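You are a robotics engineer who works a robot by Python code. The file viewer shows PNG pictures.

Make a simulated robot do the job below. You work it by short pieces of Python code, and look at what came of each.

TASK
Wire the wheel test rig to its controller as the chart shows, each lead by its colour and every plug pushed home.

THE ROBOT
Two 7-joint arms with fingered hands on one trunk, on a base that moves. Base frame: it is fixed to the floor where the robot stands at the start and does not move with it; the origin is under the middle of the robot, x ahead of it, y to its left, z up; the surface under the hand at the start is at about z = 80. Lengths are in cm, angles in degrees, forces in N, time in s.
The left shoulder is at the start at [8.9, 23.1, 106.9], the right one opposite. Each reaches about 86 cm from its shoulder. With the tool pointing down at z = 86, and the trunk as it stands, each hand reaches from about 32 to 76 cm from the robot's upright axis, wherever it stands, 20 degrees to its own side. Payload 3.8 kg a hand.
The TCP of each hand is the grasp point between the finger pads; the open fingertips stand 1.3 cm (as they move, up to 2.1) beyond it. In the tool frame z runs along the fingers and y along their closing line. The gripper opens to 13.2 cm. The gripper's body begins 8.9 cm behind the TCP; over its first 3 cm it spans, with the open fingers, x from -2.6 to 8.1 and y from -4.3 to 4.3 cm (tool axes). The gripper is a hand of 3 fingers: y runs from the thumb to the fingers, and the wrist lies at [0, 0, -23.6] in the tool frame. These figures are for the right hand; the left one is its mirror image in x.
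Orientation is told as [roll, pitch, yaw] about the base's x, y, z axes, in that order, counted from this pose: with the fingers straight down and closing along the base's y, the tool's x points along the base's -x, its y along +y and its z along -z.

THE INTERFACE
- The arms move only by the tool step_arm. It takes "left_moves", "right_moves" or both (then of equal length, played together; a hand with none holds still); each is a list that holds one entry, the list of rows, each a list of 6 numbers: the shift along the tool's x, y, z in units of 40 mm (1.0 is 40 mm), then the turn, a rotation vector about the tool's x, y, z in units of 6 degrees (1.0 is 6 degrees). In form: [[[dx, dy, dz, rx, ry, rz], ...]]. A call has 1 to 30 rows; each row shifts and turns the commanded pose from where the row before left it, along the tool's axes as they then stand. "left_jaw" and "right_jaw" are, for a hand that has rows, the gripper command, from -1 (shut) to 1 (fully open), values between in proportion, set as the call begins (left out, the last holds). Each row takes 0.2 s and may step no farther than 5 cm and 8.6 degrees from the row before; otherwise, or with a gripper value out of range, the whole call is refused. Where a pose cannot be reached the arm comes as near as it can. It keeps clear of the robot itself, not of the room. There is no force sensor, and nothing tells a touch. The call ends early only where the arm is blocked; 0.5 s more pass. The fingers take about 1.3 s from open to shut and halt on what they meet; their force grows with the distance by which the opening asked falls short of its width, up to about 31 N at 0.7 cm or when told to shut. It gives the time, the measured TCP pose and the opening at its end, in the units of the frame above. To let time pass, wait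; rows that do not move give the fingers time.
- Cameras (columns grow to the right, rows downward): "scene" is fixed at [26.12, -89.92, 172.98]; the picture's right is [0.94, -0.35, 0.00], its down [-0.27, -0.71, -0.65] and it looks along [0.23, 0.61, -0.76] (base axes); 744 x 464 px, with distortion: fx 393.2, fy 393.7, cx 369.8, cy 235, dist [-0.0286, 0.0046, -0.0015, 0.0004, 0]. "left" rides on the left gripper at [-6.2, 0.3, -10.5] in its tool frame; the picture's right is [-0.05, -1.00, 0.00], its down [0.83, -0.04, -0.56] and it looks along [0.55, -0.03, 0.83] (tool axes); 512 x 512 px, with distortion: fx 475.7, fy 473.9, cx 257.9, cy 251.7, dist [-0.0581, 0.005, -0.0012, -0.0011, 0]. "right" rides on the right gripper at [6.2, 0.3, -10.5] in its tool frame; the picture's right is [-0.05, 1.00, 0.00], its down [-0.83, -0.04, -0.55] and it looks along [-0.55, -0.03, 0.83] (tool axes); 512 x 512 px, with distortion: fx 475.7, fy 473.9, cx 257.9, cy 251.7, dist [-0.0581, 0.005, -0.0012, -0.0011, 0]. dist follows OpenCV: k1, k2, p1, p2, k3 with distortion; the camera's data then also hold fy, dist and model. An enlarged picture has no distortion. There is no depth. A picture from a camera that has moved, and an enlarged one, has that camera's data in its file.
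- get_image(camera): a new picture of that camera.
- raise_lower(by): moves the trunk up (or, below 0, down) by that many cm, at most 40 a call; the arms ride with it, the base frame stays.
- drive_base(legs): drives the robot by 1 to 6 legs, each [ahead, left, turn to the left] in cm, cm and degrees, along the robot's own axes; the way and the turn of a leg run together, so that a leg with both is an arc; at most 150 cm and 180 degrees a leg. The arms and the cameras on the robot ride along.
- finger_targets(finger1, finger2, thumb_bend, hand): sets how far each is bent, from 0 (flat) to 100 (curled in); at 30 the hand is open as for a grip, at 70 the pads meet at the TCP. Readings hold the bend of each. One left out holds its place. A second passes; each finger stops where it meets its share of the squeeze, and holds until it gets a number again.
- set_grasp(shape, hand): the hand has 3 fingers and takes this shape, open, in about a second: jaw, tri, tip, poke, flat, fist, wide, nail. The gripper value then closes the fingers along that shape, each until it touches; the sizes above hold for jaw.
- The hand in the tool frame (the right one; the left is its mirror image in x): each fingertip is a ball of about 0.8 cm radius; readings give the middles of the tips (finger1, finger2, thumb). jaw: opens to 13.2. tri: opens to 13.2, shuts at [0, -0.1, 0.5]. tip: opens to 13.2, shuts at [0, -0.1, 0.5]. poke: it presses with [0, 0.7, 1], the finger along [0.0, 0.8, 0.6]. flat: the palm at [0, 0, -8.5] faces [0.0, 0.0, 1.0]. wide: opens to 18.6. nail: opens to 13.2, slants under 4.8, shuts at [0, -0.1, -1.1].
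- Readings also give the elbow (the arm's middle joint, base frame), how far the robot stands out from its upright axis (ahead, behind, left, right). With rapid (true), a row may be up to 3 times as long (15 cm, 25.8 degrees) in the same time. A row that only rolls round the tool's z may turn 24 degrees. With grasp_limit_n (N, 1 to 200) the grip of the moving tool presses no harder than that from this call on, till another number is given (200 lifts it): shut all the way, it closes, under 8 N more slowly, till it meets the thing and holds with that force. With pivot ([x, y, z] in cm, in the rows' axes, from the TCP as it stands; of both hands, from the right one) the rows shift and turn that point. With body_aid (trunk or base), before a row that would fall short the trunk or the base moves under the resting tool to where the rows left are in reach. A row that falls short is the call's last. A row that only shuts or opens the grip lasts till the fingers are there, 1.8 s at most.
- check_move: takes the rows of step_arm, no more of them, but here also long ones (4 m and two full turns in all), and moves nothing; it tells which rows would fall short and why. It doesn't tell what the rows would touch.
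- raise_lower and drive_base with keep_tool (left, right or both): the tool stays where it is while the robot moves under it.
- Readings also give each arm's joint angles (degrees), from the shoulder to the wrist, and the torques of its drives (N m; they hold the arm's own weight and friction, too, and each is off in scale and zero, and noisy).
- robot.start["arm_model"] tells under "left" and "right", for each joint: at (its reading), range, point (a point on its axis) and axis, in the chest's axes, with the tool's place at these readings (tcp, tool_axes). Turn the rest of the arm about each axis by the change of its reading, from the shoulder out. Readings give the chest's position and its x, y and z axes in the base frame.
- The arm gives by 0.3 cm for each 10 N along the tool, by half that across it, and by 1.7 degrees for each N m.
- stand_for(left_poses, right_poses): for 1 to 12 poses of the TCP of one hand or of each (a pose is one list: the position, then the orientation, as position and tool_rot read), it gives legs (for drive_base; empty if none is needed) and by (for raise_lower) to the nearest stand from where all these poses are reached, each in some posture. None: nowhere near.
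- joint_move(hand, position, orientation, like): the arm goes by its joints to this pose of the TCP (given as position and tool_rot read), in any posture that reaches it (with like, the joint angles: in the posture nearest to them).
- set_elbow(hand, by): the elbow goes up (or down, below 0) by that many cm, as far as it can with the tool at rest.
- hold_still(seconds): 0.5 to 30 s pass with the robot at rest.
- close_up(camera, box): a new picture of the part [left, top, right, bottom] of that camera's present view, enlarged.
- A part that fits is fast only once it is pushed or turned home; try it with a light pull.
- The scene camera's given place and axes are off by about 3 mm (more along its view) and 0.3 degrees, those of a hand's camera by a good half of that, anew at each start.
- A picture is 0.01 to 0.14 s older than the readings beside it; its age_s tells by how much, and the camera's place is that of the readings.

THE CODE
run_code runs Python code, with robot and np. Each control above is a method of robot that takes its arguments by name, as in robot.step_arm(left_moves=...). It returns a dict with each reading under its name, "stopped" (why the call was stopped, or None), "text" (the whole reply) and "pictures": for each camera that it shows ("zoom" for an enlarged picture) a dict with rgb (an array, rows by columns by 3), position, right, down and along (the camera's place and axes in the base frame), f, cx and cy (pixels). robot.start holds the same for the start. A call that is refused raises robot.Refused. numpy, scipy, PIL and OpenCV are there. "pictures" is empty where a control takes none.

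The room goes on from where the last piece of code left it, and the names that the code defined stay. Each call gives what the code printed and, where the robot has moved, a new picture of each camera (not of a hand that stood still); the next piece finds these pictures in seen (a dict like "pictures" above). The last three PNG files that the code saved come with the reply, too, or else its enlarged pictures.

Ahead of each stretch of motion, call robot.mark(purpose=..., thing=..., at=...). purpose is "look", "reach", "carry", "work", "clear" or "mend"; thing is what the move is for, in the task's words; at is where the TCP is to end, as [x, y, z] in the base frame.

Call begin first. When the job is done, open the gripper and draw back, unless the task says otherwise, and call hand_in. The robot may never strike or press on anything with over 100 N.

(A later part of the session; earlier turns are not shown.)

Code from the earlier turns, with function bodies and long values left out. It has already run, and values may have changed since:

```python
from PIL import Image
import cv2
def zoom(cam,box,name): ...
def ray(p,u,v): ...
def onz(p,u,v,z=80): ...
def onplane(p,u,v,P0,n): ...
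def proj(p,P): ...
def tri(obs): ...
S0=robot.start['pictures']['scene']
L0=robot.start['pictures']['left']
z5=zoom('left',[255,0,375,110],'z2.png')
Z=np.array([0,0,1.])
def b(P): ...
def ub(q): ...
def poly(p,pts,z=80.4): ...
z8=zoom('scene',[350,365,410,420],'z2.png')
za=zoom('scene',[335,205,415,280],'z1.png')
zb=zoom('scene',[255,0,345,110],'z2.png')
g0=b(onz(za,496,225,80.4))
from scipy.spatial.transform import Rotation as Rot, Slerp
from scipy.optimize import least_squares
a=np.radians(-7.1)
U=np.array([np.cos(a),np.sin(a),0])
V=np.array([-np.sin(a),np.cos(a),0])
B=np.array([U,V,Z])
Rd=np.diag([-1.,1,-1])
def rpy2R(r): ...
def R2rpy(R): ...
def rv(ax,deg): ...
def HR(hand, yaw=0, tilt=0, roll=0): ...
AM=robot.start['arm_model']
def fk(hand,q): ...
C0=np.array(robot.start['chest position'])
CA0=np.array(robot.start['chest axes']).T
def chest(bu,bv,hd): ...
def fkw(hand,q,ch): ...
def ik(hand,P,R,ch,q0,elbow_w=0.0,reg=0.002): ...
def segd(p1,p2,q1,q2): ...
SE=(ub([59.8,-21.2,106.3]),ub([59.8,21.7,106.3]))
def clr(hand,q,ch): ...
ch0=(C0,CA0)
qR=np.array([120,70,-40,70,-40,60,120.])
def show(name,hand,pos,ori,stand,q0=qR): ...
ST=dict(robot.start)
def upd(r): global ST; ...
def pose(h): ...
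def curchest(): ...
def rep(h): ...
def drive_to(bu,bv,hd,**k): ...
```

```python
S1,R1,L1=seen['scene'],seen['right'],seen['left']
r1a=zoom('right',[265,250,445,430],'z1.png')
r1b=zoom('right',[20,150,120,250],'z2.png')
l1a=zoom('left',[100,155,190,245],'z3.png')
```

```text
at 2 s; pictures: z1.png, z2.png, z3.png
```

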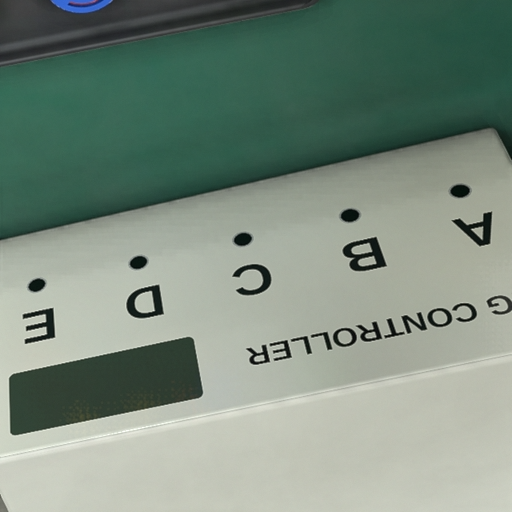

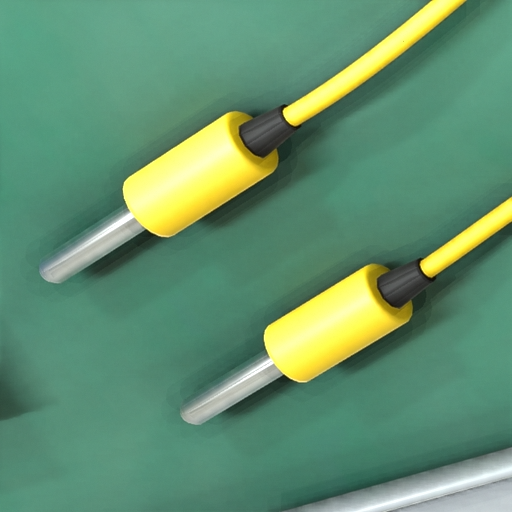

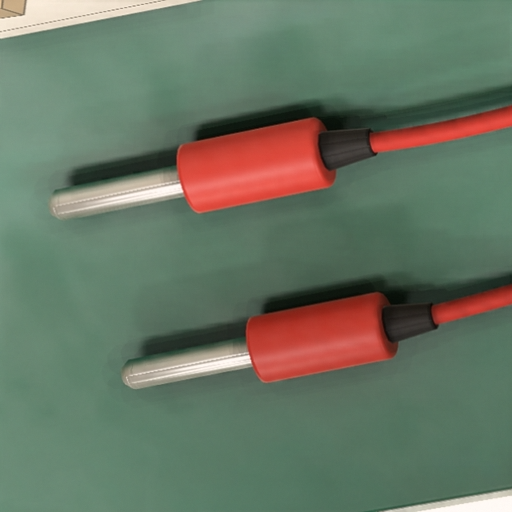

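```python
from scipy.interpolate import CubicSpline, PchipInterpolator
from scipy.spatial.transform import RotationSpline
CMD={}
def plan(h,wps,vmax=4.0,wmax=7.5,n=None,start=None):
    p0,R0_=start if start is not None else CMD.get(h,pose(h))
    Ps=[p0]+[w[0] for w in wps];Rs=[R0_]+[w[1] for w in wps]
    c=[0]
    for i in range(1,len(Ps)):
        c.append(c[-1]+max(np.linalg.norm(Ps[i]-Ps[i-1])/vmax,np.degrees(Rot.from_matrix(Rs[i-1].T@Rs[i]).magnitude())/wmax,1e-3))
    c=np.array(c);fp=PchipInterpolator(c,np.array(Ps));fr=Slerp(c,Rot.from_matrix(np.array(Rs)))
    N=n or max(1,int(np.ceil(c[-1]+(2 if c[-1]>3 else 0))))
    while True:
        w=np.ones(N)
        if N>=6: w[[0,-1]]=.35;w[[1,-2]]=.75
        s=np.minimum(np.cumsum(w)/w.sum()*c[-1],c[-1])
        rows=[];p,R=p0,R0_;ok=True;tr=[]
        for t in s:
            pn,Rn=fp(t),fr(t).as_matrix()
            d=R.T@(pn-p);w_=np.degrees(Rot.from_matrix(R.T@Rn).as_rotvec())
            if np.linalg.norm(d)>4.9 or np.linalg.norm(w_)>8.5: ok=False
            rows.append([float(x) for x in np.r_[d/4,w_/6]]);p,R=pn,Rn;tr.append((p,R))
        if ok: return rows,tr
        assert n is None,'too few rows'
        N+=1
def jawv(o): return float(np.clip(o/13.2*2-1,-1,1))
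def go(left=None,right=None,lj=None,rj=None,check=False,vmax=4.0,wmax=7.5,**kw):
    W={h:w for h,w in(('left',left),('right',right)) if w is not None}
    N=max(len(plan(h,w,vmax,wmax)[0]) for h,w in W.items())
    PL={h:plan(h,w,vmax,wmax,n=N) for h,w in W.items()}
    if check:
        print(N,'rows');print(robot.check_move(**{h+'_moves':[PL[h][0][:30]] for h in W})['text']);return PL
    for i in range(0,N,30):
        args={h+'_moves':[PL[h][0][i:i+30]] for h in W}
        if lj is not None: args['left_jaw']=jawv(lj)
        if rj is not None: args['right_jaw']=jawv(rj)
        r=upd(robot.step_arm(**args,**kw))
        if r['stopped']:
            for h in W: CMD.pop(h,None)
            print(r['text']);break
        for h in W: CMD[h]=PL[h][1][min(i+30,N)-1]
    for h in W:
        rep(h);p,R=pose(h);pt,Rt=PL[h][1][-1]
        print('   err',b(p-pt),np.degrees(B@Rot.from_matrix(R@Rt.T).as_rotvec()))
    return r
def wp(h,pos,yaw=0,tilt=0,roll=0): return (ub(pos),HR(h,yaw,tilt,roll))
zs2=zoom('scene',[420,220,520,330],'z2.png')
for n,s_,r_ in [('A',(229,142),(460,191)),('B',(250,193),(350,215.5)),('C',(274,249),(243,239.5)),('D',(299,307),(138.5,262.5)),('E',(325,369),(37,285.5))]:
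    X,e=tri([(zs2,*s_),(r1a,*r_)]);print(n,b(X),e)
for n,s_,r_ in [('yn tip',(366,390),(43,275)),('yf tip',(497,320),(184,418)),('yn boot',(256,163),(291,116)),('yf boot',(383,99),(427,269))]:
    X,e=tri([(z8,*s_),(r1b,*r_)]);print(n,b(X),e)
for n,s_,r_ in [('rf tip',(86,134),(51,206)),('rn tip',(53,319),(123,376)),('rf boot',(384,190),(373,141)),('rn boot',(336,371),(435,316))]:
    X,e=tri([(z5,*s_),(l1a,*r_)]);print(n,b(X),e)
path=[wp('left',[64,20,116],225),wp('left',[72,33,108],258),wp('left',[74.1,36.3,95],266)]
_=go(left=path,check=True)
```

```text
A [ 72.06 -22.68  82.88] [0.19, 0.19]
B [ 71.87 -27.25  83.04] [0.21, 0.21]
C [ 71.86 -31.82  82.96] [0.18, 0.18]
D [ 71.81 -36.38  82.95] [0.19, 0.19]
E [ 71.74 -40.96  82.94] [0.16, 0.16]
yn tip [ 45.32 -60.21  80.37] [0.16, 0.16]
yf tip [ 49.27 -59.3   80.38] [0.15, 0.15]
yn boot [ 43.82 -53.53  80.25] [0.17, 0.17]
yf boot [ 47.77 -52.63  80.23] [0.19, 0.19]
rf tip [40.79 13.66 80.85] [0.08, 0.08]
rn tip [36.83 13.65 80.95] [0.07, 0.07]
rf boot [40.85  6.87 80.97] [0.08, 0.08]
rn boot [36.84  6.87 80.94] [0.06, 0.06]
18 rows
left hand would fall short: row 6, 7, 8 (row 6: joint 1, 6 at its end (1 is at the shoulder); short by 1.2 cm and 2.0 degrees; another posture of the arm reaches the last pose; with body_aid the robot looks for a place from which the rows are in reach)
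left fingertips at the last pose, as now bent (base frame): [[71.1, 29.3, 94.5], [70.7, 26.9, 94.5], [85.5, 25.2, 94.6]]
at 2 s; pictures: scene, z2.png
```

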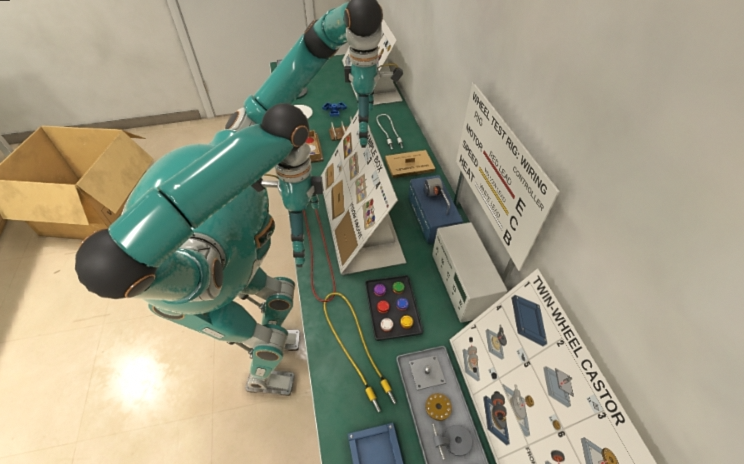

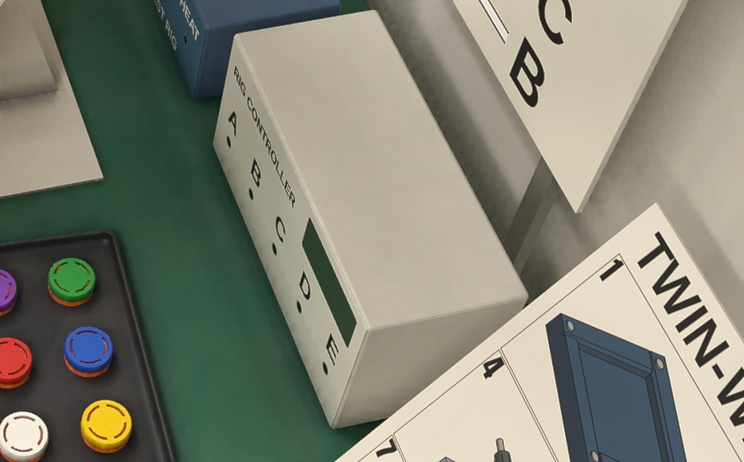

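```python
path=[wp('left',[65,20,115],225,-12,14),wp('left',[72,33,106],258,-3,10),wp('left',[74.1,36.3,94],266)]
PL=go(left=path,check=True)
rows=PL['left'][0]
t=robot.check_move(left_moves=[rows])['text']
if 'every row is in reach' in t:
    r=go(left=path,lj=2.9)
    print(ST['left_fingertips'],ST['left_bend'])
```

```text
19 rows
every row is in reach
left fingertips at the last pose, as now bent (base frame): [[71.1, 29.3, 93.5], [70.7, 26.9, 93.5], [85.5, 25.2, 93.6]]
left tcp [74.25 36.   94.01] z [ 0.01 -0.   -1.  ] x [-0.07 -1.    0.  ] open 2.91 q [ 131.  100. -100.   71.  -74.   94.    8.] elbow [ 44.8  39.6 115. ] clr 18.9 t 6.5
   err [ 0.15 -0.3   0.01] [-0.02 -0.3  -0.1 ]
[[-1.15, 2.34, 0.63], [1.21, 2.31, 0.48], [0.0, -2.41, 0.49]] [61.0, 61.0, 61.0]
at 7 s; pictures: scene, left
```

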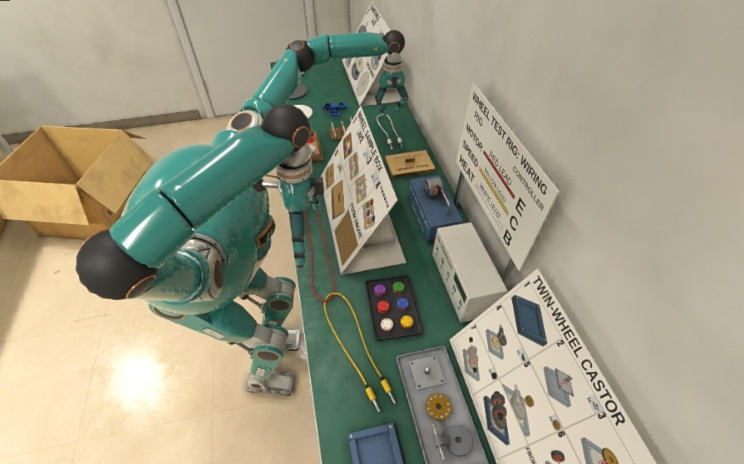

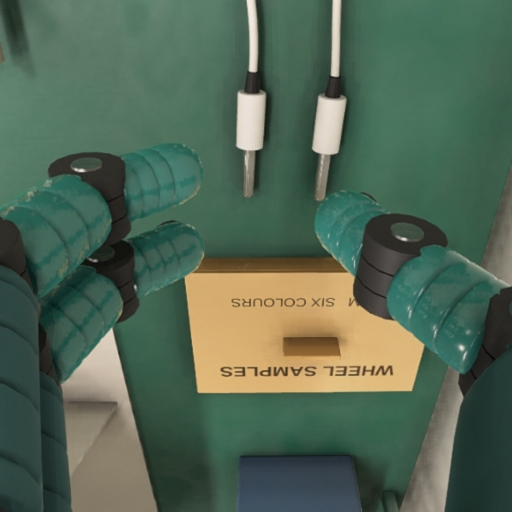

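```python
L2=seen['left'];PL2=pose('left')
l2a=zoom('left',[215,60,365,210],'z1.png')
s2a=zoom('scene',[355,60,430,155],'z2.png')
l2b=zoom('left',[100,120,400,420],'z3.png')
p,R=pose('left')
print(R.T@(L2['position']-p), R.T@L2['right'],R.T@L2['down'],R.T@L2['along'])
for t in ST['left_fingertips']: print(proj(L2,p+R@np.array(t)),proj(l2b,p+R@np.array(t)),proj(s2a,p+R@np.array(t)))
```

```text
[ -6.2    0.33 -10.5 ] [-0.05 -1.    0.  ] [ 0.83 -0.05 -0.55] [ 0.55 -0.03  0.83]
[168.33 170.21] [118.42  86.22] [327.74 248.51]
[172.8  250.81] [126.13 222.43] [334.09 263.91]
[348.41 221.  ] [421.6  172.06] [392.5  249.13]
at 7 s; pictures: z1.png, z2.png, z3.png
```

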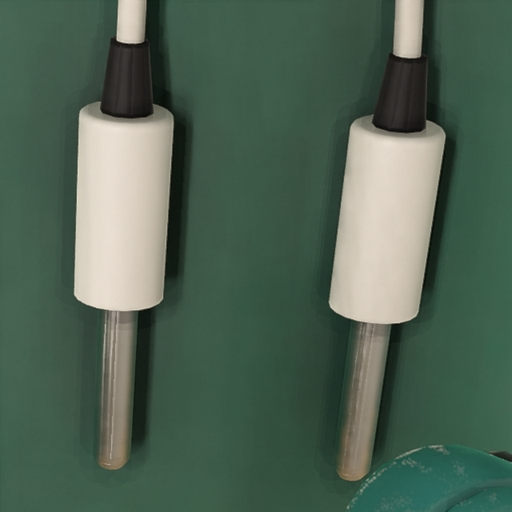

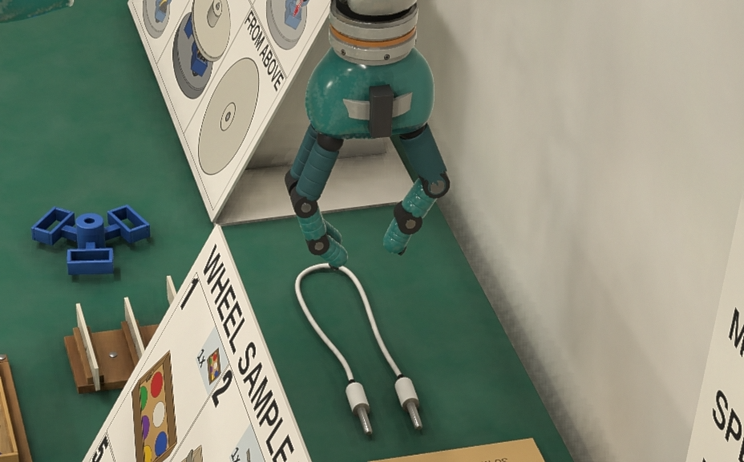

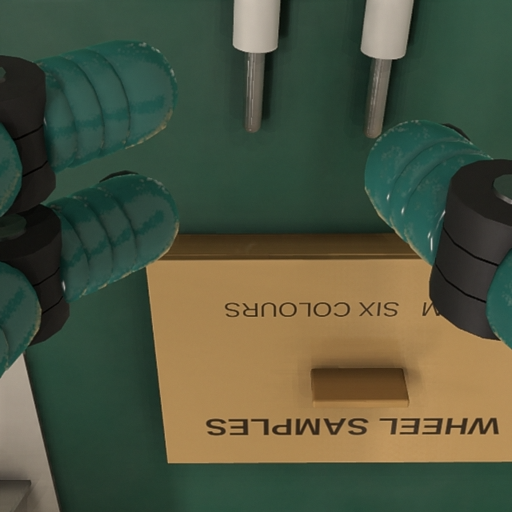

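```python
from scipy.ndimage import map_coordinates, gaussian_filter
from scipy.spatial import ConvexHull
DIM=dict(Lp=2.9,Lb=2.95,rb=0.725,rp=0.3)
def projN(p,P):
    q=np.atleast_2d(P)-p['position'];w=q@p['along']
    x=q@p['right']/w;y=q@p['down']/w
    if p.get('dist') is not None:
        k1,k2,p1,p2,k3=p['dist']; r2=x*x+y*y; s=1+k1*r2+k2*r2*r2
        x,y=x*s+2*p1*x*y+p2*(r2+2*x*x), y*s+p1*(r2+2*y*y)+2*p2*x*y
    return np.c_[p['cx']+p['f']*x,p['cy']+p.get('fy',p['f'])*y]
TH=np.linspace(0,2*np.pi,48,endpoint=False)
def parts(F,d,D=None):
    D=D or DIM;Lp,Lb,rb,rp=D['Lp'],D['Lb'],D['rb'],D['rp']
    e1=np.cross(d,[0.3,0.2,0.93] if abs(d[2])<0.7 else [1,0,0]);e1/=np.linalg.norm(e1);e2=np.cross(d,e1)
    c=np.outer(np.cos(TH),e1)+np.outer(np.sin(TH),e2)
    mk=lambda pr: np.vstack([F+s*d+r*c for s,r in pr])
    return [mk([(0,rb-.08),(-.08,rb),(-Lb+.08,rb),(-Lb,rb-.08)]),mk([(Lp,rp-.11),(Lp-.11,rp),(0,rp)]),mk([(-Lb,.41),(-Lb-1.0,.29)])]
def hulls(p,F,d,D=None):
    out=[]
    for P in parts(F,d,D):
        x=projN(p,P);h=ConvexHull(x);out.append((x[h.vertices],h.equations))
    return out
def sd(eq,x): return (x@eq[:,:2].T+eq[:,2]).max(1)
def edgepts(p,F,d,D,rad,mask=None):
    if '_g' not in p: p['_g']=gaussian_filter(np.sqrt(p['rgb'].astype(float))*16,(1,1,0))
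    im=p['_g'];H=hulls(p,F,d,D);res=[]
    for k in (0,1):
        v=H[k][0];v2=np.vstack([v,v[:1]]);L=np.r_[0,np.cumsum(np.linalg.norm(np.diff(v2,axis=0),axis=1))]
        s=np.linspace(0,L[-1],70,endpoint=False);x=np.c_[np.interp(s,L,v2[:,0]),np.interp(s,L,v2[:,1])]
        eq=H[k][1];n=eq[(x@eq[:,:2].T+eq[:,2]).argmax(1),:2]
        keep=(x[:,0]>rad+2)&(x[:,1]>rad+2)&(x[:,0]<im.shape[1]-rad-3)&(x[:,1]<im.shape[0]-rad-3)
        for j in range(3):
            if j!=k: keep&=sd(H[j][1],x)>2.5
        if mask is not None: keep&=mask(x)
        x,n=x[keep],n[keep];t=np.arange(-rad,rad+.01,.25)
        if len(x)==0: res.append(np.zeros((0,2)));continue
        X=x[:,None]+n[:,None]*t[None,:,None]
        c=np.stack([map_coordinates(im[...,ch],[X[...,1],X[...,0]],order=1) for ch in range(3)],-1)
        g=np.gradient(c,axis=1);gm=g.mean(-1,keepdims=True)
        g=np.sqrt((gm[...,0]**2)+4*((g-gm)**2).sum(-1))
        i=g.argmax(1);ok=(i>0)&(i<len(t)-1)&(g.max(1)>0.5)
        res.append(X[np.arange(len(x)),i][ok])
    return res
def fitplug(pics,F,d,dims=False,rads=(10,6,4,3),prior=None,masks=None,verbose=True,wts=None):
    F=np.array(F,float);d=np.array(d,float);d/=np.linalg.norm(d);D=dict(DIM);keys=list(D)
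    e1=np.cross(d,[0.3,0.2,0.93] if abs(d[2])<0.7 else [1,0,0]);e1/=np.linalg.norm(e1);e2=np.cross(d,e1);d0=d.copy();F0=F.copy()
    def un(x):
        dd=d0+x[3]*e1+x[4]*e2;return F0+x[:3],dd/np.linalg.norm(dd),({k:DIM[k]+x[5+i] for i,k in enumerate(keys)} if dims else DIM)
    x=np.zeros(9 if dims else 5)
    for rad in rads:
        E=[edgepts(p,*un(x),rad,masks[i] if masks else None) for i,p in enumerate(pics)]
        def f(x):
            r=[]
            for i,(p,e) in enumerate(zip(pics,E)):
                H=hulls(p,*un(x));w=wts[i] if wts else 1
                r+=[sd(H[0][1],e[0])*w,sd(H[1][1],e[1])*w]
            if prior: r.append(np.atleast_1d(prior(*un(x)[:2])))
            return np.concatenate(r)
        s=least_squares(f,x,loss='soft_l1',f_scale=0.7,diff_step=None,x_scale=0.1);x=s.x
    F,d,D=un(x)
    if verbose: print('F',b(F),'d',(B@d).round(3).tolist(),'yaw %.1f pitch %.1f'%(np.degrees(np.arctan2(d@V,d@U)),np.degrees(np.arcsin(d[2]))),'med %.2f n %d'%(np.median(abs(s.fun)),len(s.fun)),{k:round(v,3) for k,v in D.items()} if dims else '')
    return F,d
def overlay(p,plugs=(),pts=(),name='ov.png',circ=()):
    im=np.ascontiguousarray(p['rgb'].copy())
    for F,d in plugs:
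        for v,_ in hulls(p,F,d): cv2.polylines(im,[np.round(v*16).astype(np.int32)],True,(255,0,255),1,cv2.LINE_AA,4)
    for P in pts: cv2.circle(im,tuple(np.round(proj(p,P)*16).astype(int).tolist()),40,(0,255,255),1,cv2.LINE_AA,4)
    for P,r_ in circ: cv2.polylines(im,[np.round(projN(p,P+r_*(np.outer(np.cos(TH),V)+np.outer(np.sin(TH),Z)))*16).astype(np.int32)],True,(0,255,255),1,cv2.LINE_AA,4)
    Image.fromarray(im).save(name)
def init2(p,front,back,z=80.75):
    A=onz(p,*front,z);Bk=onz(p,*back,z);d=A-Bk;return A,d/np.linalg.norm(d)
flat=lambda z: (lambda F,d: np.array([(F[2]-z)*300,d[2]*300]))
F,d=init2(l2a,(119,297),(126,112))
for z in (80.5,80.75,81.0): fitplug([l2a],F,d,dims=True,prior=flat(z))
F2,d2=init2(z5,(215,157),(342,181),80.9);fitplug([z5,l1a],F2,d2,dims=True)
F2,d2=init2(z5,(177,342),(298,363),80.9);fitplug([z5,l1a],F2,d2,dims=True)
W1=fitplug([l2a],F,d,prior=flat(80.75))
overlay(l2a,[W1])
```

```text
F [73.82 32.94 80.5 ] d [-0.058, -0.998, 0.0] yaw -93.3 pitch 0.0 med 0.50 n 117 {'Lp': np.float64(2.945), 'Lb': np.float64(2.881), 'rb': np.float64(0.707), 'rp': np.float64(0.266)}
F [73.82 33.04 80.75] d [-0.058, -0.998, 0.0] yaw -93.3 pitch 0.0 med 0.50 n 117 {'Lp': np.float64(2.915), 'Lb': np.float64(2.849), 'rb': np.float64(0.699), 'rp': np.float64(0.263)}
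F [73.83 33.13 81.  ] d [-0.058, -0.998, 0.0] yaw -93.3 pitch 0.0 med 0.50 n 117 {'Lp': np.float64(2.886), 'Lb': np.float64(2.82), 'rb': np.float64(0.692), 'rp': np.float64(0.261)}
F [40.73 10.92 80.52] d [0.019, 0.999, 0.041] yaw 88.9 pitch 2.4 med 0.50 n 212 {'Lp': np.float64(2.888), 'Lb': np.float64(3.122), 'rb': np.float64(0.708), 'rp': np.float64(0.246)}
F [36.74 10.89 80.65] d [0.035, 0.994, 0.107] yaw 88.0 pitch 6.2 med 0.45 n 213 {'Lp': np.float64(2.733), 'Lb': np.float64(3.102), 'rb': np.float64(0.706), 'rp': np.float64(0.26)}
F [73.81 33.04 80.75] d [-0.069, -0.998, 0.003] yaw -93.9 pitch 0.2 med 0.92 n 88
at 7 s; pictures: ov.png
```

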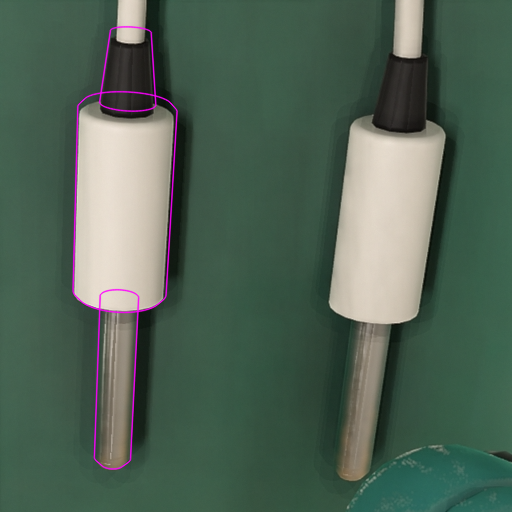

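```python
DIM.update(Lp=2.98,Lb=2.82,rb=0.70,rp=0.285)
W1=fitplug([l2a],F,d,prior=flat(80.72))
_go=go
def go(*a,**k):
    CMD.clear();return _go(*a,**k)
def yawof(d): return np.degrees(np.arctan2(d@V,d@U))
SG=2.1
g=b(W1[0]-SG*W1[1]);print(g)
robot.mark(purpose='reach',thing='white lead plug',at=ub([g[0],g[1],81.4]).tolist())
r=go(left=[wp('left',[g[0],g[1],84.0],yawof(W1[1])-2)],lj=2.35,vmax=2.5)
print(ST['left_fingertips'])
l3a=zoom('left',[140,110,380,350],'z1.png')
```

```text
F [73.82 33.05 80.72] d [-0.059, -0.998, -0.002] yaw -93.4 pitch -0.1 med 0.76 n 110 
[73.94 35.15 80.72]
left tcp [73.92 35.23 83.95] z [-0.01  0.   -1.  ] x [-0.09 -1.   -0.  ] open 2.31 q [ 119.  100. -103.   78.  -72.   78.   10.] elbow [ 45.   39.8 113. ] clr 15.9 t 8.3
   err [-0.02  0.08 -0.05] [0.14 0.39 0.38]
[[-1.16, 1.93, 0.53], [1.18, 1.92, 0.52], [0.06, -1.93, 0.46]]
at 8 s; pictures: scene, left, z1.png
```

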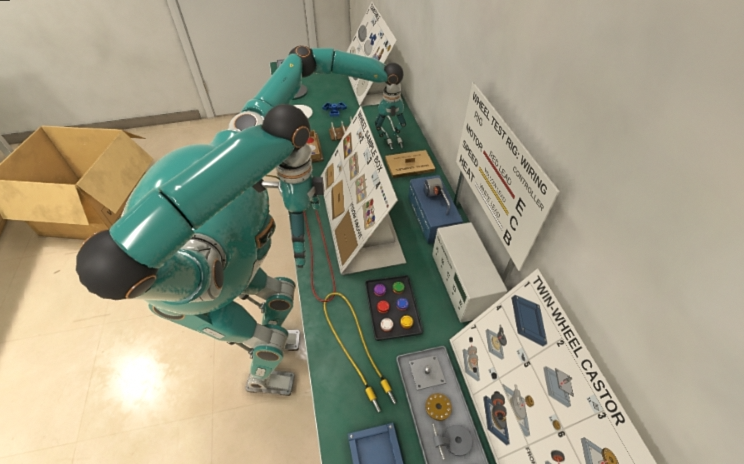

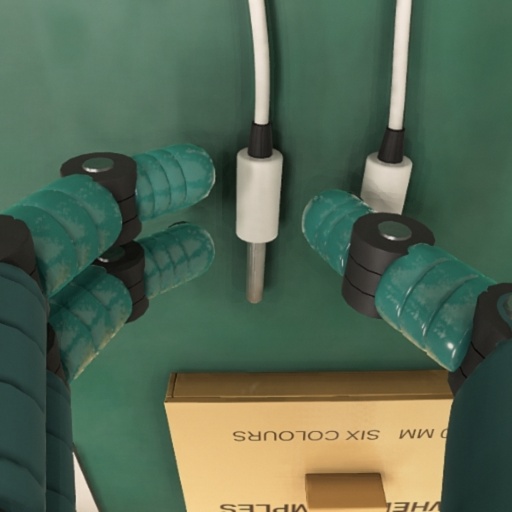

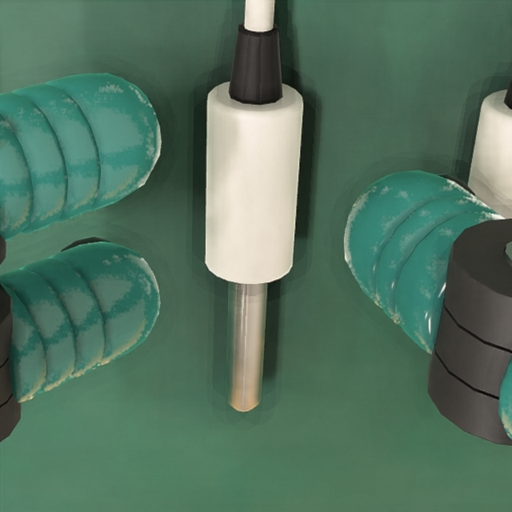

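```python
lvl=lambda F,d: np.array([d[2]*300])
Wa=fitplug([l3a],*W1,dims=True,prior=flat(80.72))
Wb=fitplug([l2a,l3a],*W1,dims=True,prior=lvl)
Wc=fitplug([l3a],*W1,prior=lvl)
p,R=pose('left')
overlay(l3a,[Wb],circ=[],pts=[p+R@np.array(t) for t in ST['left_fingertips']])
def ballctr(pic,pts,r=None):
    # fit a cone to silhouette points of a ball
    Dd=np.array([ray(pic,*q)[1] for q in pts]);c=np.linalg.lstsq(Dd,np.ones(len(Dd)),rcond=None)[0]
    ang=np.arccos(1/np.linalg.norm(c));return c/np.linalg.norm(c),ang
for nm,pts,t in [('f1',[(105,74),(135,82),(155,108),(161,135),(155,165),(143,185)],0),('f2',[(108,241),(135,250),(155,273),(160,297),(154,322),(140,340)],1),('th',[(400,171),(372,181),(351,208),(345,240),(352,272)],2)]:
    c,ang=ballctr(l3a,pts);T=p+R@np.array(ST['left_fingertips'][t]);dist=np.linalg.norm(T-l3a['position'])
    print(nm,'radius',dist*np.sin(ang),'ctr in tool',R.T@(l3a['position']+c*dist-p),ST['left_fingertips'][t])
```

```text
F [73.83 32.82 80.72] d [-0.058, -0.998, 0.0] yaw -93.3 pitch 0.0 med 0.54 n 113 {'Lp': np.float64(2.951), 'Lb': np.float64(2.905), 'rb': np.float64(0.708), 'rp': np.float64(0.267)}
F [73.85 33.35 81.59] d [-0.058, -0.998, -0.001] yaw -93.3 pitch -0.0 med 0.73 n 222 {'Lp': np.float64(2.787), 'Lb': np.float64(2.746), 'rb': np.float64(0.668), 'rp': np.float64(0.253)}
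F [73.84 32.96 80.88] d [-0.06, -0.998, -0.006] yaw -93.4 pitch -0.3 med 0.84 n 105 
f1 radius 0.7561825500548232 ctr in tool [-0.96  1.84  0.46] [-1.16, 1.93, 0.53]
f2 radius 0.7398194697507179 ctr in tool [1.32 1.84 0.44] [1.18, 1.92, 0.52]
th radius 0.8628013214158196 ctr in tool [ 0.17 -2.08  0.37] [0.06, -1.93, 0.46]
at 8 s; pictures: ov.png
```

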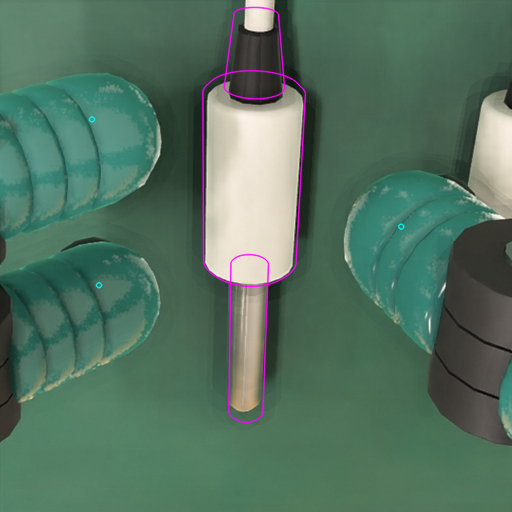

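```python
s3a=zoom('scene',[375,122,415,157],'z1.png')
print({k:v for k,v in s3a.items() if k in('f','cx','cy')})
overlay(s3a,[Wa],pts=[p+R@np.array(t) for t in ST['left_fingertips']])
```

```text
{'f': 5186.3, 'cx': 39.0, 'cy': 1490.0}
at 8 s; pictures: z1.png, ov.png
```

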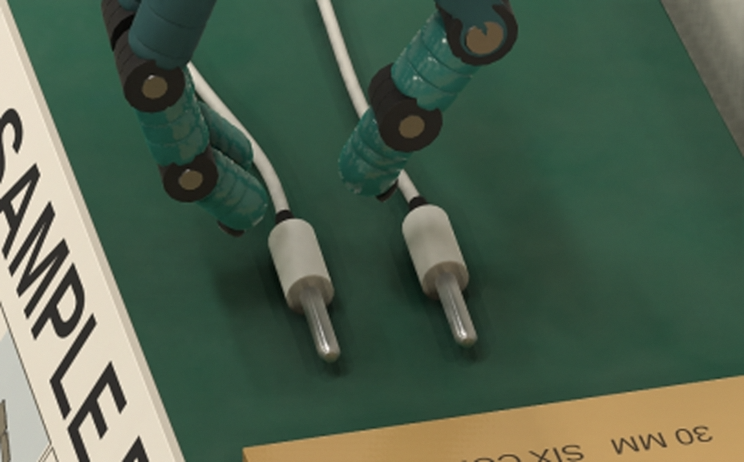

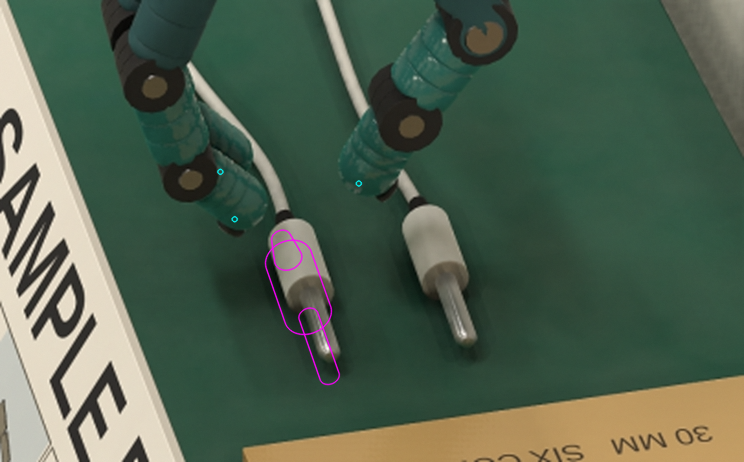

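```python
r=go(left=[wp('left',[73.86,35.17,81.47],-95.4)],vmax=1.0)
r=upd(robot.step_arm(left_moves=[[[0]*6]],left_jaw=-1,grasp_limit_n=20))
rep('left');print(ST['left_fingertips'],ST['left_bend'])
l4a=zoom('left',[140,110,380,350],'z1.png')
s4a=zoom('scene',[375,122,415,157],'z2.png')
```

```text
left tcp [73.77 35.18 81.52] z [ 0.  0. -1.] x [-0.09 -1.   -0.  ] open 2.31 q [ 116.   99. -104.   79.  -72.   74.   10.] elbow [ 45.   40.1 112.5] clr 15.6 t 9.3
   err [-0.09  0.01  0.05] [ 0.18 -0.22 -0.  ]
left tcp [73.8  35.17 81.56] z [ 0.  0. -1.] x [-0.09 -1.   -0.  ] open 0.8 q [ 116.   99. -104.   79.  -72.   74.   10.] elbow [ 45.   40.1 112.5] clr 15.6 t 10.7
[[-1.16, 1.22, 0.43], [1.19, 1.36, 0.47], [-0.05, -0.97, 0.29]] [68.0, 67.0, 69.0]
at 11 s; pictures: scene, left, z1.png, z2.png
```

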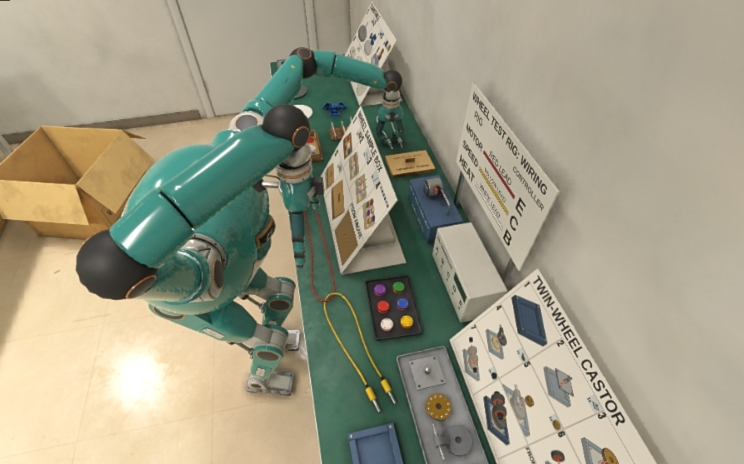

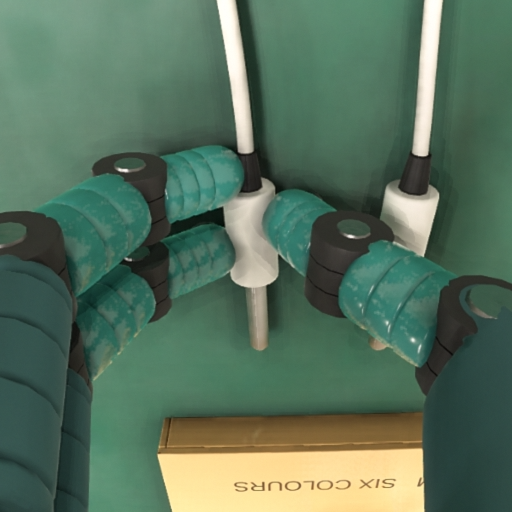

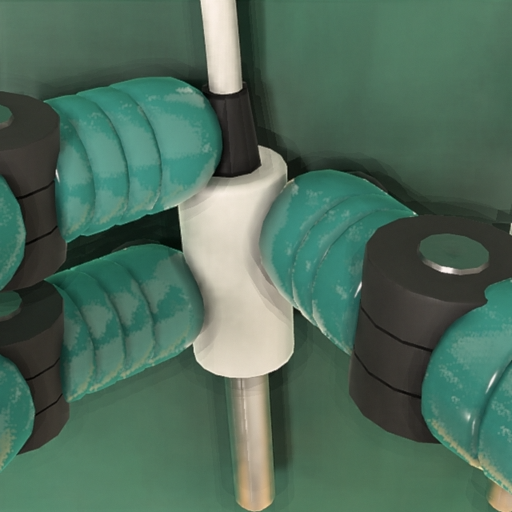

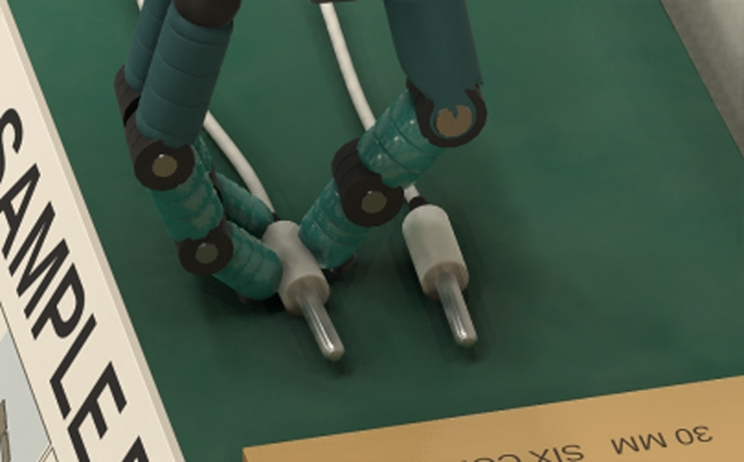

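```python
def intool(h,F,d):
    p,R=pose(h);return R.T@(F-p),R.T@d
def fromtool(h,Ft,dt):
    p,R=pose(h);return p+R@Ft,R@dt
robot.mark(purpose='carry',thing='white lead',at=ub([67,-25,138]).tolist())
r=go(left=[wp('left',[73.9,35.2,84],-95.4),wp('left',[74.6,34.6,90],-90,3)],vmax=1.6)
print(ST['left_fingertips'],ST['left_bend'])
l5a=zoom('left',[140,130,380,370],'z1.png')
s5a=zoom('scene',[372,105,418,150],'z2.png')
```

```text
left tcp [74.6  34.58 89.96] z [-0.01 -0.05 -1.  ] x [-0.01 -1.    0.05] open 0.73 q [ 124.   99. -100.   72.  -70.   87.   12.] elbow [ 45.   39.7 114.4] clr 17.6 t 12.8
   err [-0.   -0.02 -0.04] [ 0.    0.3  -0.32]
[[-1.16, 1.22, 0.43], [1.19, 1.36, 0.47], [0.03, -0.87, 0.35]] [68.0, 67.0, 69.0]
at 13 s; pictures: scene, left, z1.png, z2.png
```

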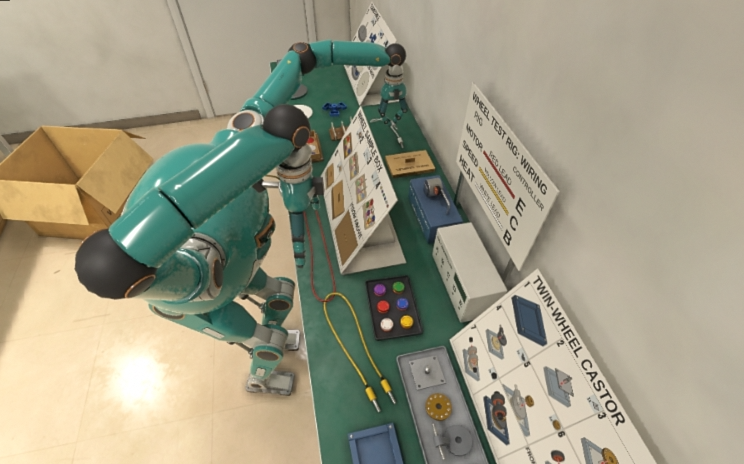

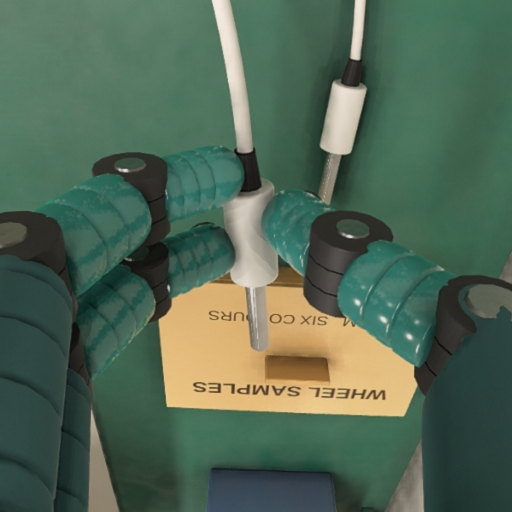

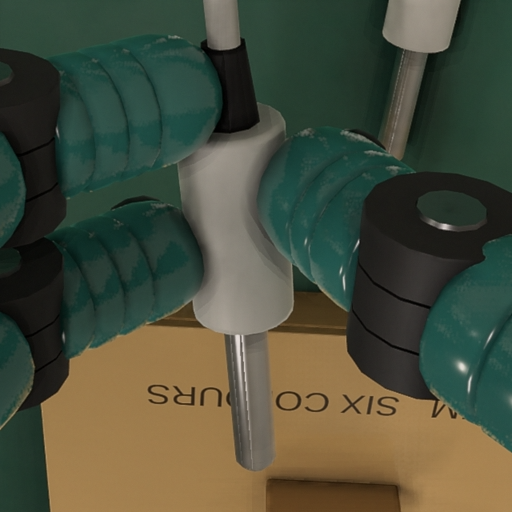

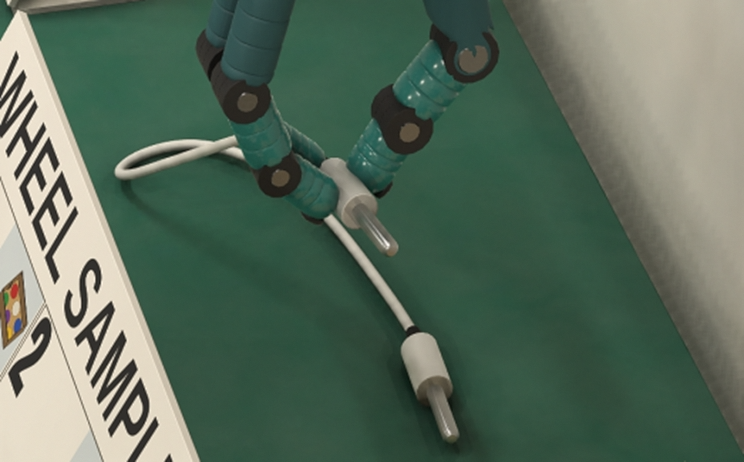

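```python
path=[wp('left',[77,32,105],-60,25),wp('left',[79.5,30.5,120],-25,52),wp('left',[79.5,30,130],-20,63)]
PL=go(left=path,check=True,vmax=2.6)
if 'every row is in reach' in robot.check_move(left_moves=[PL['left'][0]])['text']:
    r=go(left=path,vmax=2.6)
    s6a=zoom('scene',[340,0,470,170],'z2.png')
```

```text
18 rows
every row is in reach
left fingertips at the last pose, as now bent (base frame): [[82.0, 19.2, 128.7], [82.9, 18.6, 130.9], [83.2, 20.9, 129.9]]
left tcp [ 79.42  30.25 130.03] z [ 0.84 -0.3  -0.45] x [ 0.43 -0.15  0.89] open 0.72 q [145. 105. -66.  74. -84.  77.  90.] elbow [ 40.6  41.1 117.9] clr 28.9 t 16.7
   err [-0.08  0.25  0.03] [-0.08 -0.08  0.31]
at 17 s; pictures: scene, left, z2.png
```

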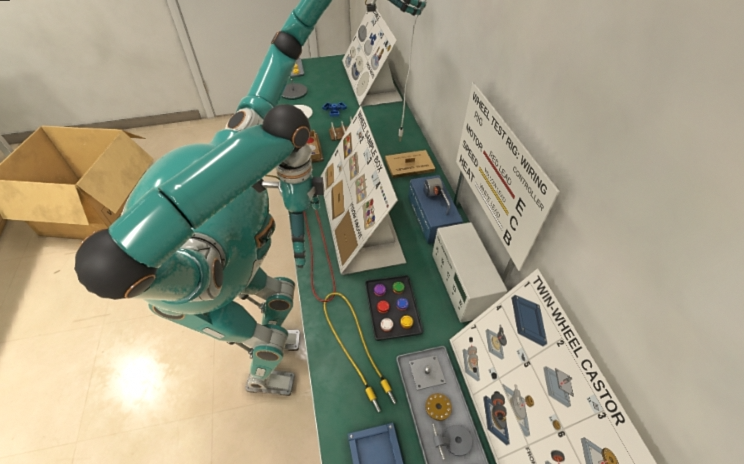

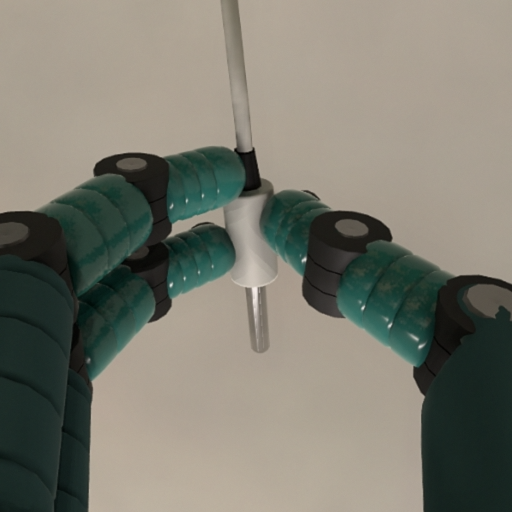

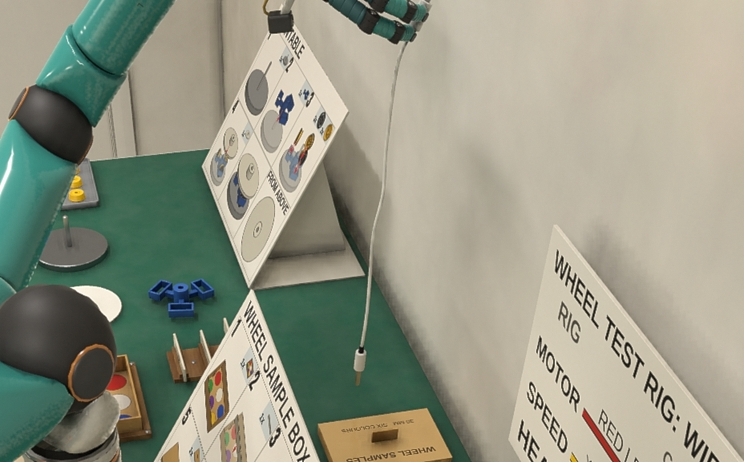

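```python
tip=onplane(s6a,357,384,V*31,V);print('W2 tip',b(tip),b(onplane(s6a,359,370,V*31,V)),b(onplane(s6a,360,353,V*31,V)))
ch=curchest();q=np.array(ST['right_joint angles'])
def sim(h,wps,q,start=None,ew=0.0,every=3,**k):
    CMD.clear();rows,tr=plan(h,wps,start=start,**k);ch=curchest()
    for i,(p,R) in enumerate(tr):
        q,e=ik(h,p,R,ch,q,ew,0.003)
        if i%every==0 or i==len(tr)-1 or e>0.3:
            pts=fkw(h,q,ch)[2];print(i,b(p).round(),'e%.1f'%e,q.round(),'elb',b(pts[3]).round(),'wr',b(pts[5]).round(),'clr%.1f'%clr(h,q,ch),'boot',(B@R[:,0]*(1 if h=='right' else -1)).round(1))
    return q
for phi in (60,90):
    print('phi',phi)
    catch=wp('right',[65.5,-28,101],180+phi,-82)
    pre=(catch[0]-6*catch[1][:,2],catch[1])
    q1=sim('right',[pre],q)
    q2=sim('right',[wp('right',[63,-29,92],0,8,10)],q1,start=catch)
    _=go(right=[pre],check=True)
```

```text
W2 tip [76.94 31.   83.69] [77.09 31.   85.99] [77.06 31.   88.75]
phi 60
0 [ 37. -32. 113.] e0.0 [ 29. 147.  39. 106. -26.  96. 141.] elb [ 13. -48. 131.] wr [ 38. -33. 137.] clr26.0 boot [-1.   0.3  0. ]
3 [ 41. -32. 111.] e0.0 [ 20. 145.  35. 100. -19.  90. 145.] elb [ 15. -49. 130.] wr [ 43. -39. 134.] clr22.1 boot [-0.9  0.5  0.2]
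6 [ 46. -32. 109.] e0.0 [ 10. 143.  32.  94. -10.  84. 149.] elb [ 18. -51. 128.] wr [ 47. -45. 129.] clr18.1 boot [-0.7  0.6  0.4]
9 [ 50. -33. 107.] e0.0 [ -0. 141.  31.  91.   2.  76. 152.] elb [ 20. -53. 126.] wr [ 50. -50. 123.] clr14.9 boot [-0.5  0.6  0.6]
12 [ 55. -33. 105.] e0.0 [-11. 139.  32.  90.  15.  68. 154.] elb [ 22. -54. 123.] wr [ 51. -53. 116.] clr12.7 boot [-0.2  0.5  0.8]
15 [ 59. -33. 103.] e0.0 [-22. 138.  36.  91.  31.  58. 152.] elb [ 23. -55. 120.] wr [ 51. -54. 110.] clr12.2 boot [-0.   0.3  1. ]
18 [ 63. -33. 102.] e0.0 [-31. 138.  40.  93.  45.  51. 148.] elb [ 24. -56. 118.] wr [ 51. -53. 105.] clr13.0 boot [0.1 0.1 1. ]
0 [ 65. -28. 101.] e0.0 [-35. 146.  45.  91.  50.  47. 144.] elb [ 28. -53. 118.] wr [ 54. -49. 104.] clr10.4 boot [0.  0.1 1. ]
3 [ 65. -28.  99.] e0.0 [-45. 147.  61.  79.  21.  54. 151.] elb [ 30. -54. 116.] wr [ 58. -50. 106.] clr11.1 boot [-0.2  0.4  0.9]
5 [ 65. -28.  98.] e0.5 [-61. 147.  90.  74. -10.  60. 160.] elb [ 30. -55. 111.] wr [ 59. -49. 108.] clr11.5 boot [-0.3  0.5  0.8]
6 [ 65. -28.  98.] e1.3 [-60. 147.  90.  74. -14.  62. 158.] elb [ 30. -55. 112.] wr [ 59. -49. 109.] clr11.7 boot [-0.4  0.5  0.8]
7 [ 65. -28.  97.] e1.9 [-59. 147.  90.  74. -19.  64. 155.] elb [ 30. -54. 112.] wr [ 59. -49. 110.] clr11.9 boot [-0.5  0.5  0.7]
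8 [ 64. -28.  97.] e2.6 [-58. 147.  90.  75. -23.  65. 153.] elb [ 30. -54. 112.] wr [ 59. -48. 111.] clr12.3 boot [-0.6  0.5  0.6]
9 [ 64. -28.  96.] e3.1 [-57. 147.  90.  76. -27.  66. 150.] elb [ 30. -54. 113.] wr [ 59. -47. 112.] clr12.7 boot [-0.6  0.5  0.6]
10 [ 64. -29.  96.] e3.6 [-56. 147.  90.  78. -32.  67. 147.] elb [ 30. -54. 113.] wr [ 59. -46. 112.] clr13.1 boot [-0.7  0.5  0.5]
11 [ 64. -29.  96.] e4.0 [-55. 147.  90.  79. -36.  68. 145.] elb [ 30. -54. 114.] wr [ 59. -45. 113.] clr13.4 boot [-0.8  0.5  0.4]
12 [ 64. -29.  95.] e4.3 [-54. 147.  90.  81. -40.  68. 142.] elb [ 30. -54. 114.] wr [ 58. -44. 114.] clr13.7 boot [-0.8  0.4  0.3]
13 [ 64. -29.  95.] e4.6 [-53. 147.  90.  83. -45.  68. 140.] elb [ 30. -54. 114.] wr [ 58. -43. 114.] clr13.9 boot [-0.9  0.4  0.2]
14 [ 64. -29.  94.] e4.8 [-52. 147.  90.  85. -50.  69. 138.] elb [ 30. -54. 115.] wr [ 57. -42. 115.] clr13.9 boot [-0.9  0.3  0.2]
15 [ 63. -29.  94.] e4.9 [-51. 147.  90.  87. -54.  69. 136.] elb [ 30. -54. 115.] wr [ 57. -41. 115.] clr13.9 boot [-1.   0.3  0.1]
16 [ 63. -29.  93.] e5.0 [-50. 147.  90.  90. -59.  69. 134.] elb [ 30. -54. 115.] wr [ 56. -39. 115.] clr13.8 boot [-1.   0.2 -0. ]
17 [ 63. -29.  93.] e5.0 [-50. 147.  90.  93. -64.  68. 132.] elb [ 30. -54. 115.] wr [ 55. -38. 115.] clr13.6 boot [-1.   0.1 -0.1]
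18 [ 63. -29.  92.] e5.0 [-49. 147.  90.  95. -68.  68. 131.] elb [ 30. -54. 115.] wr [ 55. -37. 115.] clr13.4 boot [-1.   0.1 -0.1]
19 [ 63. -29.  92.] e5.0 [-49. 147.  90.  96. -70.  68. 130.] elb [ 30. -54. 115.] wr [ 54. -37. 115.] clr13.4 boot [-1.   0.  -0.1]
19 rows
every row is in reach
right fingertips at the last pose, as now bent (base frame): [[64.2, -44.6, 102.9], [64.0, -44.9, 100.6], [52.2, -35.8, 101.8]]
phi 90
0 [ 37. -32. 113.] e0.0 [ 28. 147.  39. 106. -26.  96. 141.] elb [ 13. -48. 131.] wr [ 38. -33. 137.] clr25.8 boot [-1.   0.3  0. ]
3 [ 43. -32. 111.] e0.0 [ 10. 147.  42.  94. -20.  95. 143.] elb [ 19. -49. 129.] wr [ 46. -39. 134.] clr21.1 boot [-0.9  0.4  0.3]
6 [ 48. -33. 109.] e0.0 [-13. 147.  53.  79. -14.  97. 149.] elb [ 25. -51. 125.] wr [ 54. -45. 128.] clr16.6 boot [-0.7  0.5  0.5]
9 [ 54. -33. 107.] e0.4 [-47. 147.  90.  64. -20. 100. 164.] elb [ 30. -53. 116.] wr [ 59. -51. 121.] clr13.5 boot [-0.5  0.5  0.7]
10 [ 56. -33. 106.] e1.2 [-51. 147.  90.  62. -16.  98. 165.] elb [ 30. -54. 115.] wr [ 60. -53. 119.] clr13.1 boot [-0.4  0.4  0.8]
11 [ 58. -33. 105.] e2.0 [-54. 147.  90.  61. -12.  95. 166.] elb [ 30. -54. 114.] wr [ 60. -54. 116.] clr12.8 boot [-0.3  0.4  0.9]
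12 [ 60. -34. 104.] e2.7 [-57. 147.  90.  60.  -8.  92. 168.] elb [ 30. -54. 113.] wr [ 60. -55. 113.] clr12.7 boot [-0.2  0.4  0.9]
13 [ 62. -34. 103.] e3.4 [-60. 147.  90.  60.  -3.  89. 169.] elb [ 30. -55. 112.] wr [ 60. -56. 111.] clr12.7 boot [-0.2  0.3  0.9]
14 [ 63. -34. 103.] e4.1 [-63. 147.  90.  60.   1.  85. 170.] elb [ 30. -55. 111.] wr [ 60. -57. 108.] clr12.9 boot [-0.1  0.2  1. ]
15 [ 65. -34. 102.] e4.5 [-65. 147.  90.  60.   5.  83. 171.] elb [ 30. -55. 110.] wr [ 60. -57. 107.] clr13.1 boot [-0.   0.2  1. ]
16 [ 65. -34. 102.] e4.8 [-66. 147.  90.  61.   6.  81. 172.] elb [ 30. -55. 110.] wr [ 59. -57. 106.] clr13.3 boot [-0.   0.1  1. ]
0 [ 65. -28. 101.] e5.2 [-65. 147.  90.  71.   5.  72. 170.] elb [ 30. -55. 110.] wr [ 59. -52. 106.] clr8.9 boot [-0.   0.2  1. ]
1 [ 65. -28. 100.] e5.8 [-64. 147.  90.  70.   2.  73. 168.] elb [ 30. -55. 110.] wr [ 59. -52. 106.] clr9.2 boot [-0.1  0.2  1. ]
2 [ 65. -28. 100.] e6.4 [-63. 147.  90.  70.  -3.  74. 165.] elb [ 30. -55. 111.] wr [ 60. -51. 107.] clr9.6 boot [-0.2  0.3  0.9]
3 [ 65. -28.  99.] e6.9 [-62. 147.  90.  71.  -7.  75. 162.] elb [ 30. -55. 111.] wr [ 60. -51. 108.] clr10.1 boot [-0.3  0.3  0.9]
4 [ 65. -28.  99.] e7.3 [-60. 147.  90.  71. -11.  76. 159.] elb [ 30. -55. 112.] wr [ 60. -50. 109.] clr10.7 boot [-0.4  0.3  0.9]
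5 [ 65. -28.  98.] e7.6 [-59. 147.  90.  72. -16.  77. 155.] elb [ 30. -54. 112.] wr [ 60. -50. 110.] clr11.3 boot [-0.5  0.4  0.8]
6 [ 65. -28.  98.] e7.9 [-58. 147.  90.  73. -20.  77. 152.] elb [ 30. -54. 113.] wr [ 59. -49. 111.] clr11.9 boot [-0.6  0.4  0.7]
7 [ 64. -28.  97.] e8.0 [-56. 147.  90.  74. -25.  77. 149.] elb [ 30. -54. 113.] wr [ 59. -48. 112.] clr12.6 boot [-0.6  0.4  0.7]
8 [ 64. -28.  96.] e7.9 [-55. 147.  90.  76. -29.  77. 146.] elb [ 30. -54. 113.] wr [ 59. -47. 113.] clr13.2 boot [-0.7  0.4  0.6]
9 [ 64. -29.  96.] e7.8 [-54. 147.  90.  78. -34.  76. 143.] elb [ 30. -54. 114.] wr [ 59. -46. 114.] clr13.7 boot [-0.8  0.4  0.5]
10 [ 64. -29.  95.] e7.6 [-53. 147.  90.  80. -39.  76. 140.] elb [ 30. -54. 114.] wr [ 58. -45. 114.] clr14.1 boot [-0.8  0.4  0.4]
11 [ 64. -29.  95.] e7.4 [-52. 147.  90.  82. -44.  75. 138.] elb [ 30. -54. 115.] wr [ 58. -43. 115.] clr14.3 boot [-0.9  0.3  0.3]
12 [ 64. -29.  94.] e7.0 [-51. 147.  90.  84. -48.  74. 136.] elb [ 30. -54. 115.] wr [ 57. -42. 115.] clr14.3 boot [-0.9  0.3  0.2]
13 [ 63. -29.  94.] e6.6 [-50. 147.  90.  87. -53.  72. 134.] elb [ 30. -54. 115.] wr [ 57. -41. 115.] clr14.3 boot [-1.   0.2  0.1]
14 [ 63. -29.  93.] e6.1 [-50. 147.  90.  90. -58.  71. 132.] elb [ 30. -54. 115.] wr [ 56. -39. 115.] clr14.1 boot [-1.   0.2  0. ]
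15 [ 63. -29.  93.] e5.6 [-50. 147.  90.  92. -64.  70. 131.] elb [ 30. -54. 115.] wr [ 55. -38. 115.] clr13.8 boot [-1.   0.1 -0. ]
16 [ 63. -29.  92.] e5.2 [-49. 147.  90.  95. -68.  69. 131.] elb [ 30. -54. 115.] wr [ 55. -37. 115.] clr13.5 boot [-1.   0.1 -0.1]
17 [ 63. -29.  92.] e5.0 [-49. 147.  90.  96. -70.  68. 130.] elb [ 30. -54. 115.] wr [ 54. -37. 115.] clr13.4 boot [-1.   0.  -0.1]
17 rows
right hand would fall short: row 10, 11, 12, 13, 14, 15, 16, 17 (row 10: joint 2 at its end (1 is at the shoulder); short by 1.0 cm and 3.0 degrees; another posture of the arm reaches the last pose; with body_aid the robot looks for a place from which the rows are in reach)
right fingertips at the last pose, as now bent (base frame): [[68.2, -42.0, 103.0], [68.1, -42.4, 100.6], [53.4, -40.5, 101.8]]
at 19 s; pictures: scene
```

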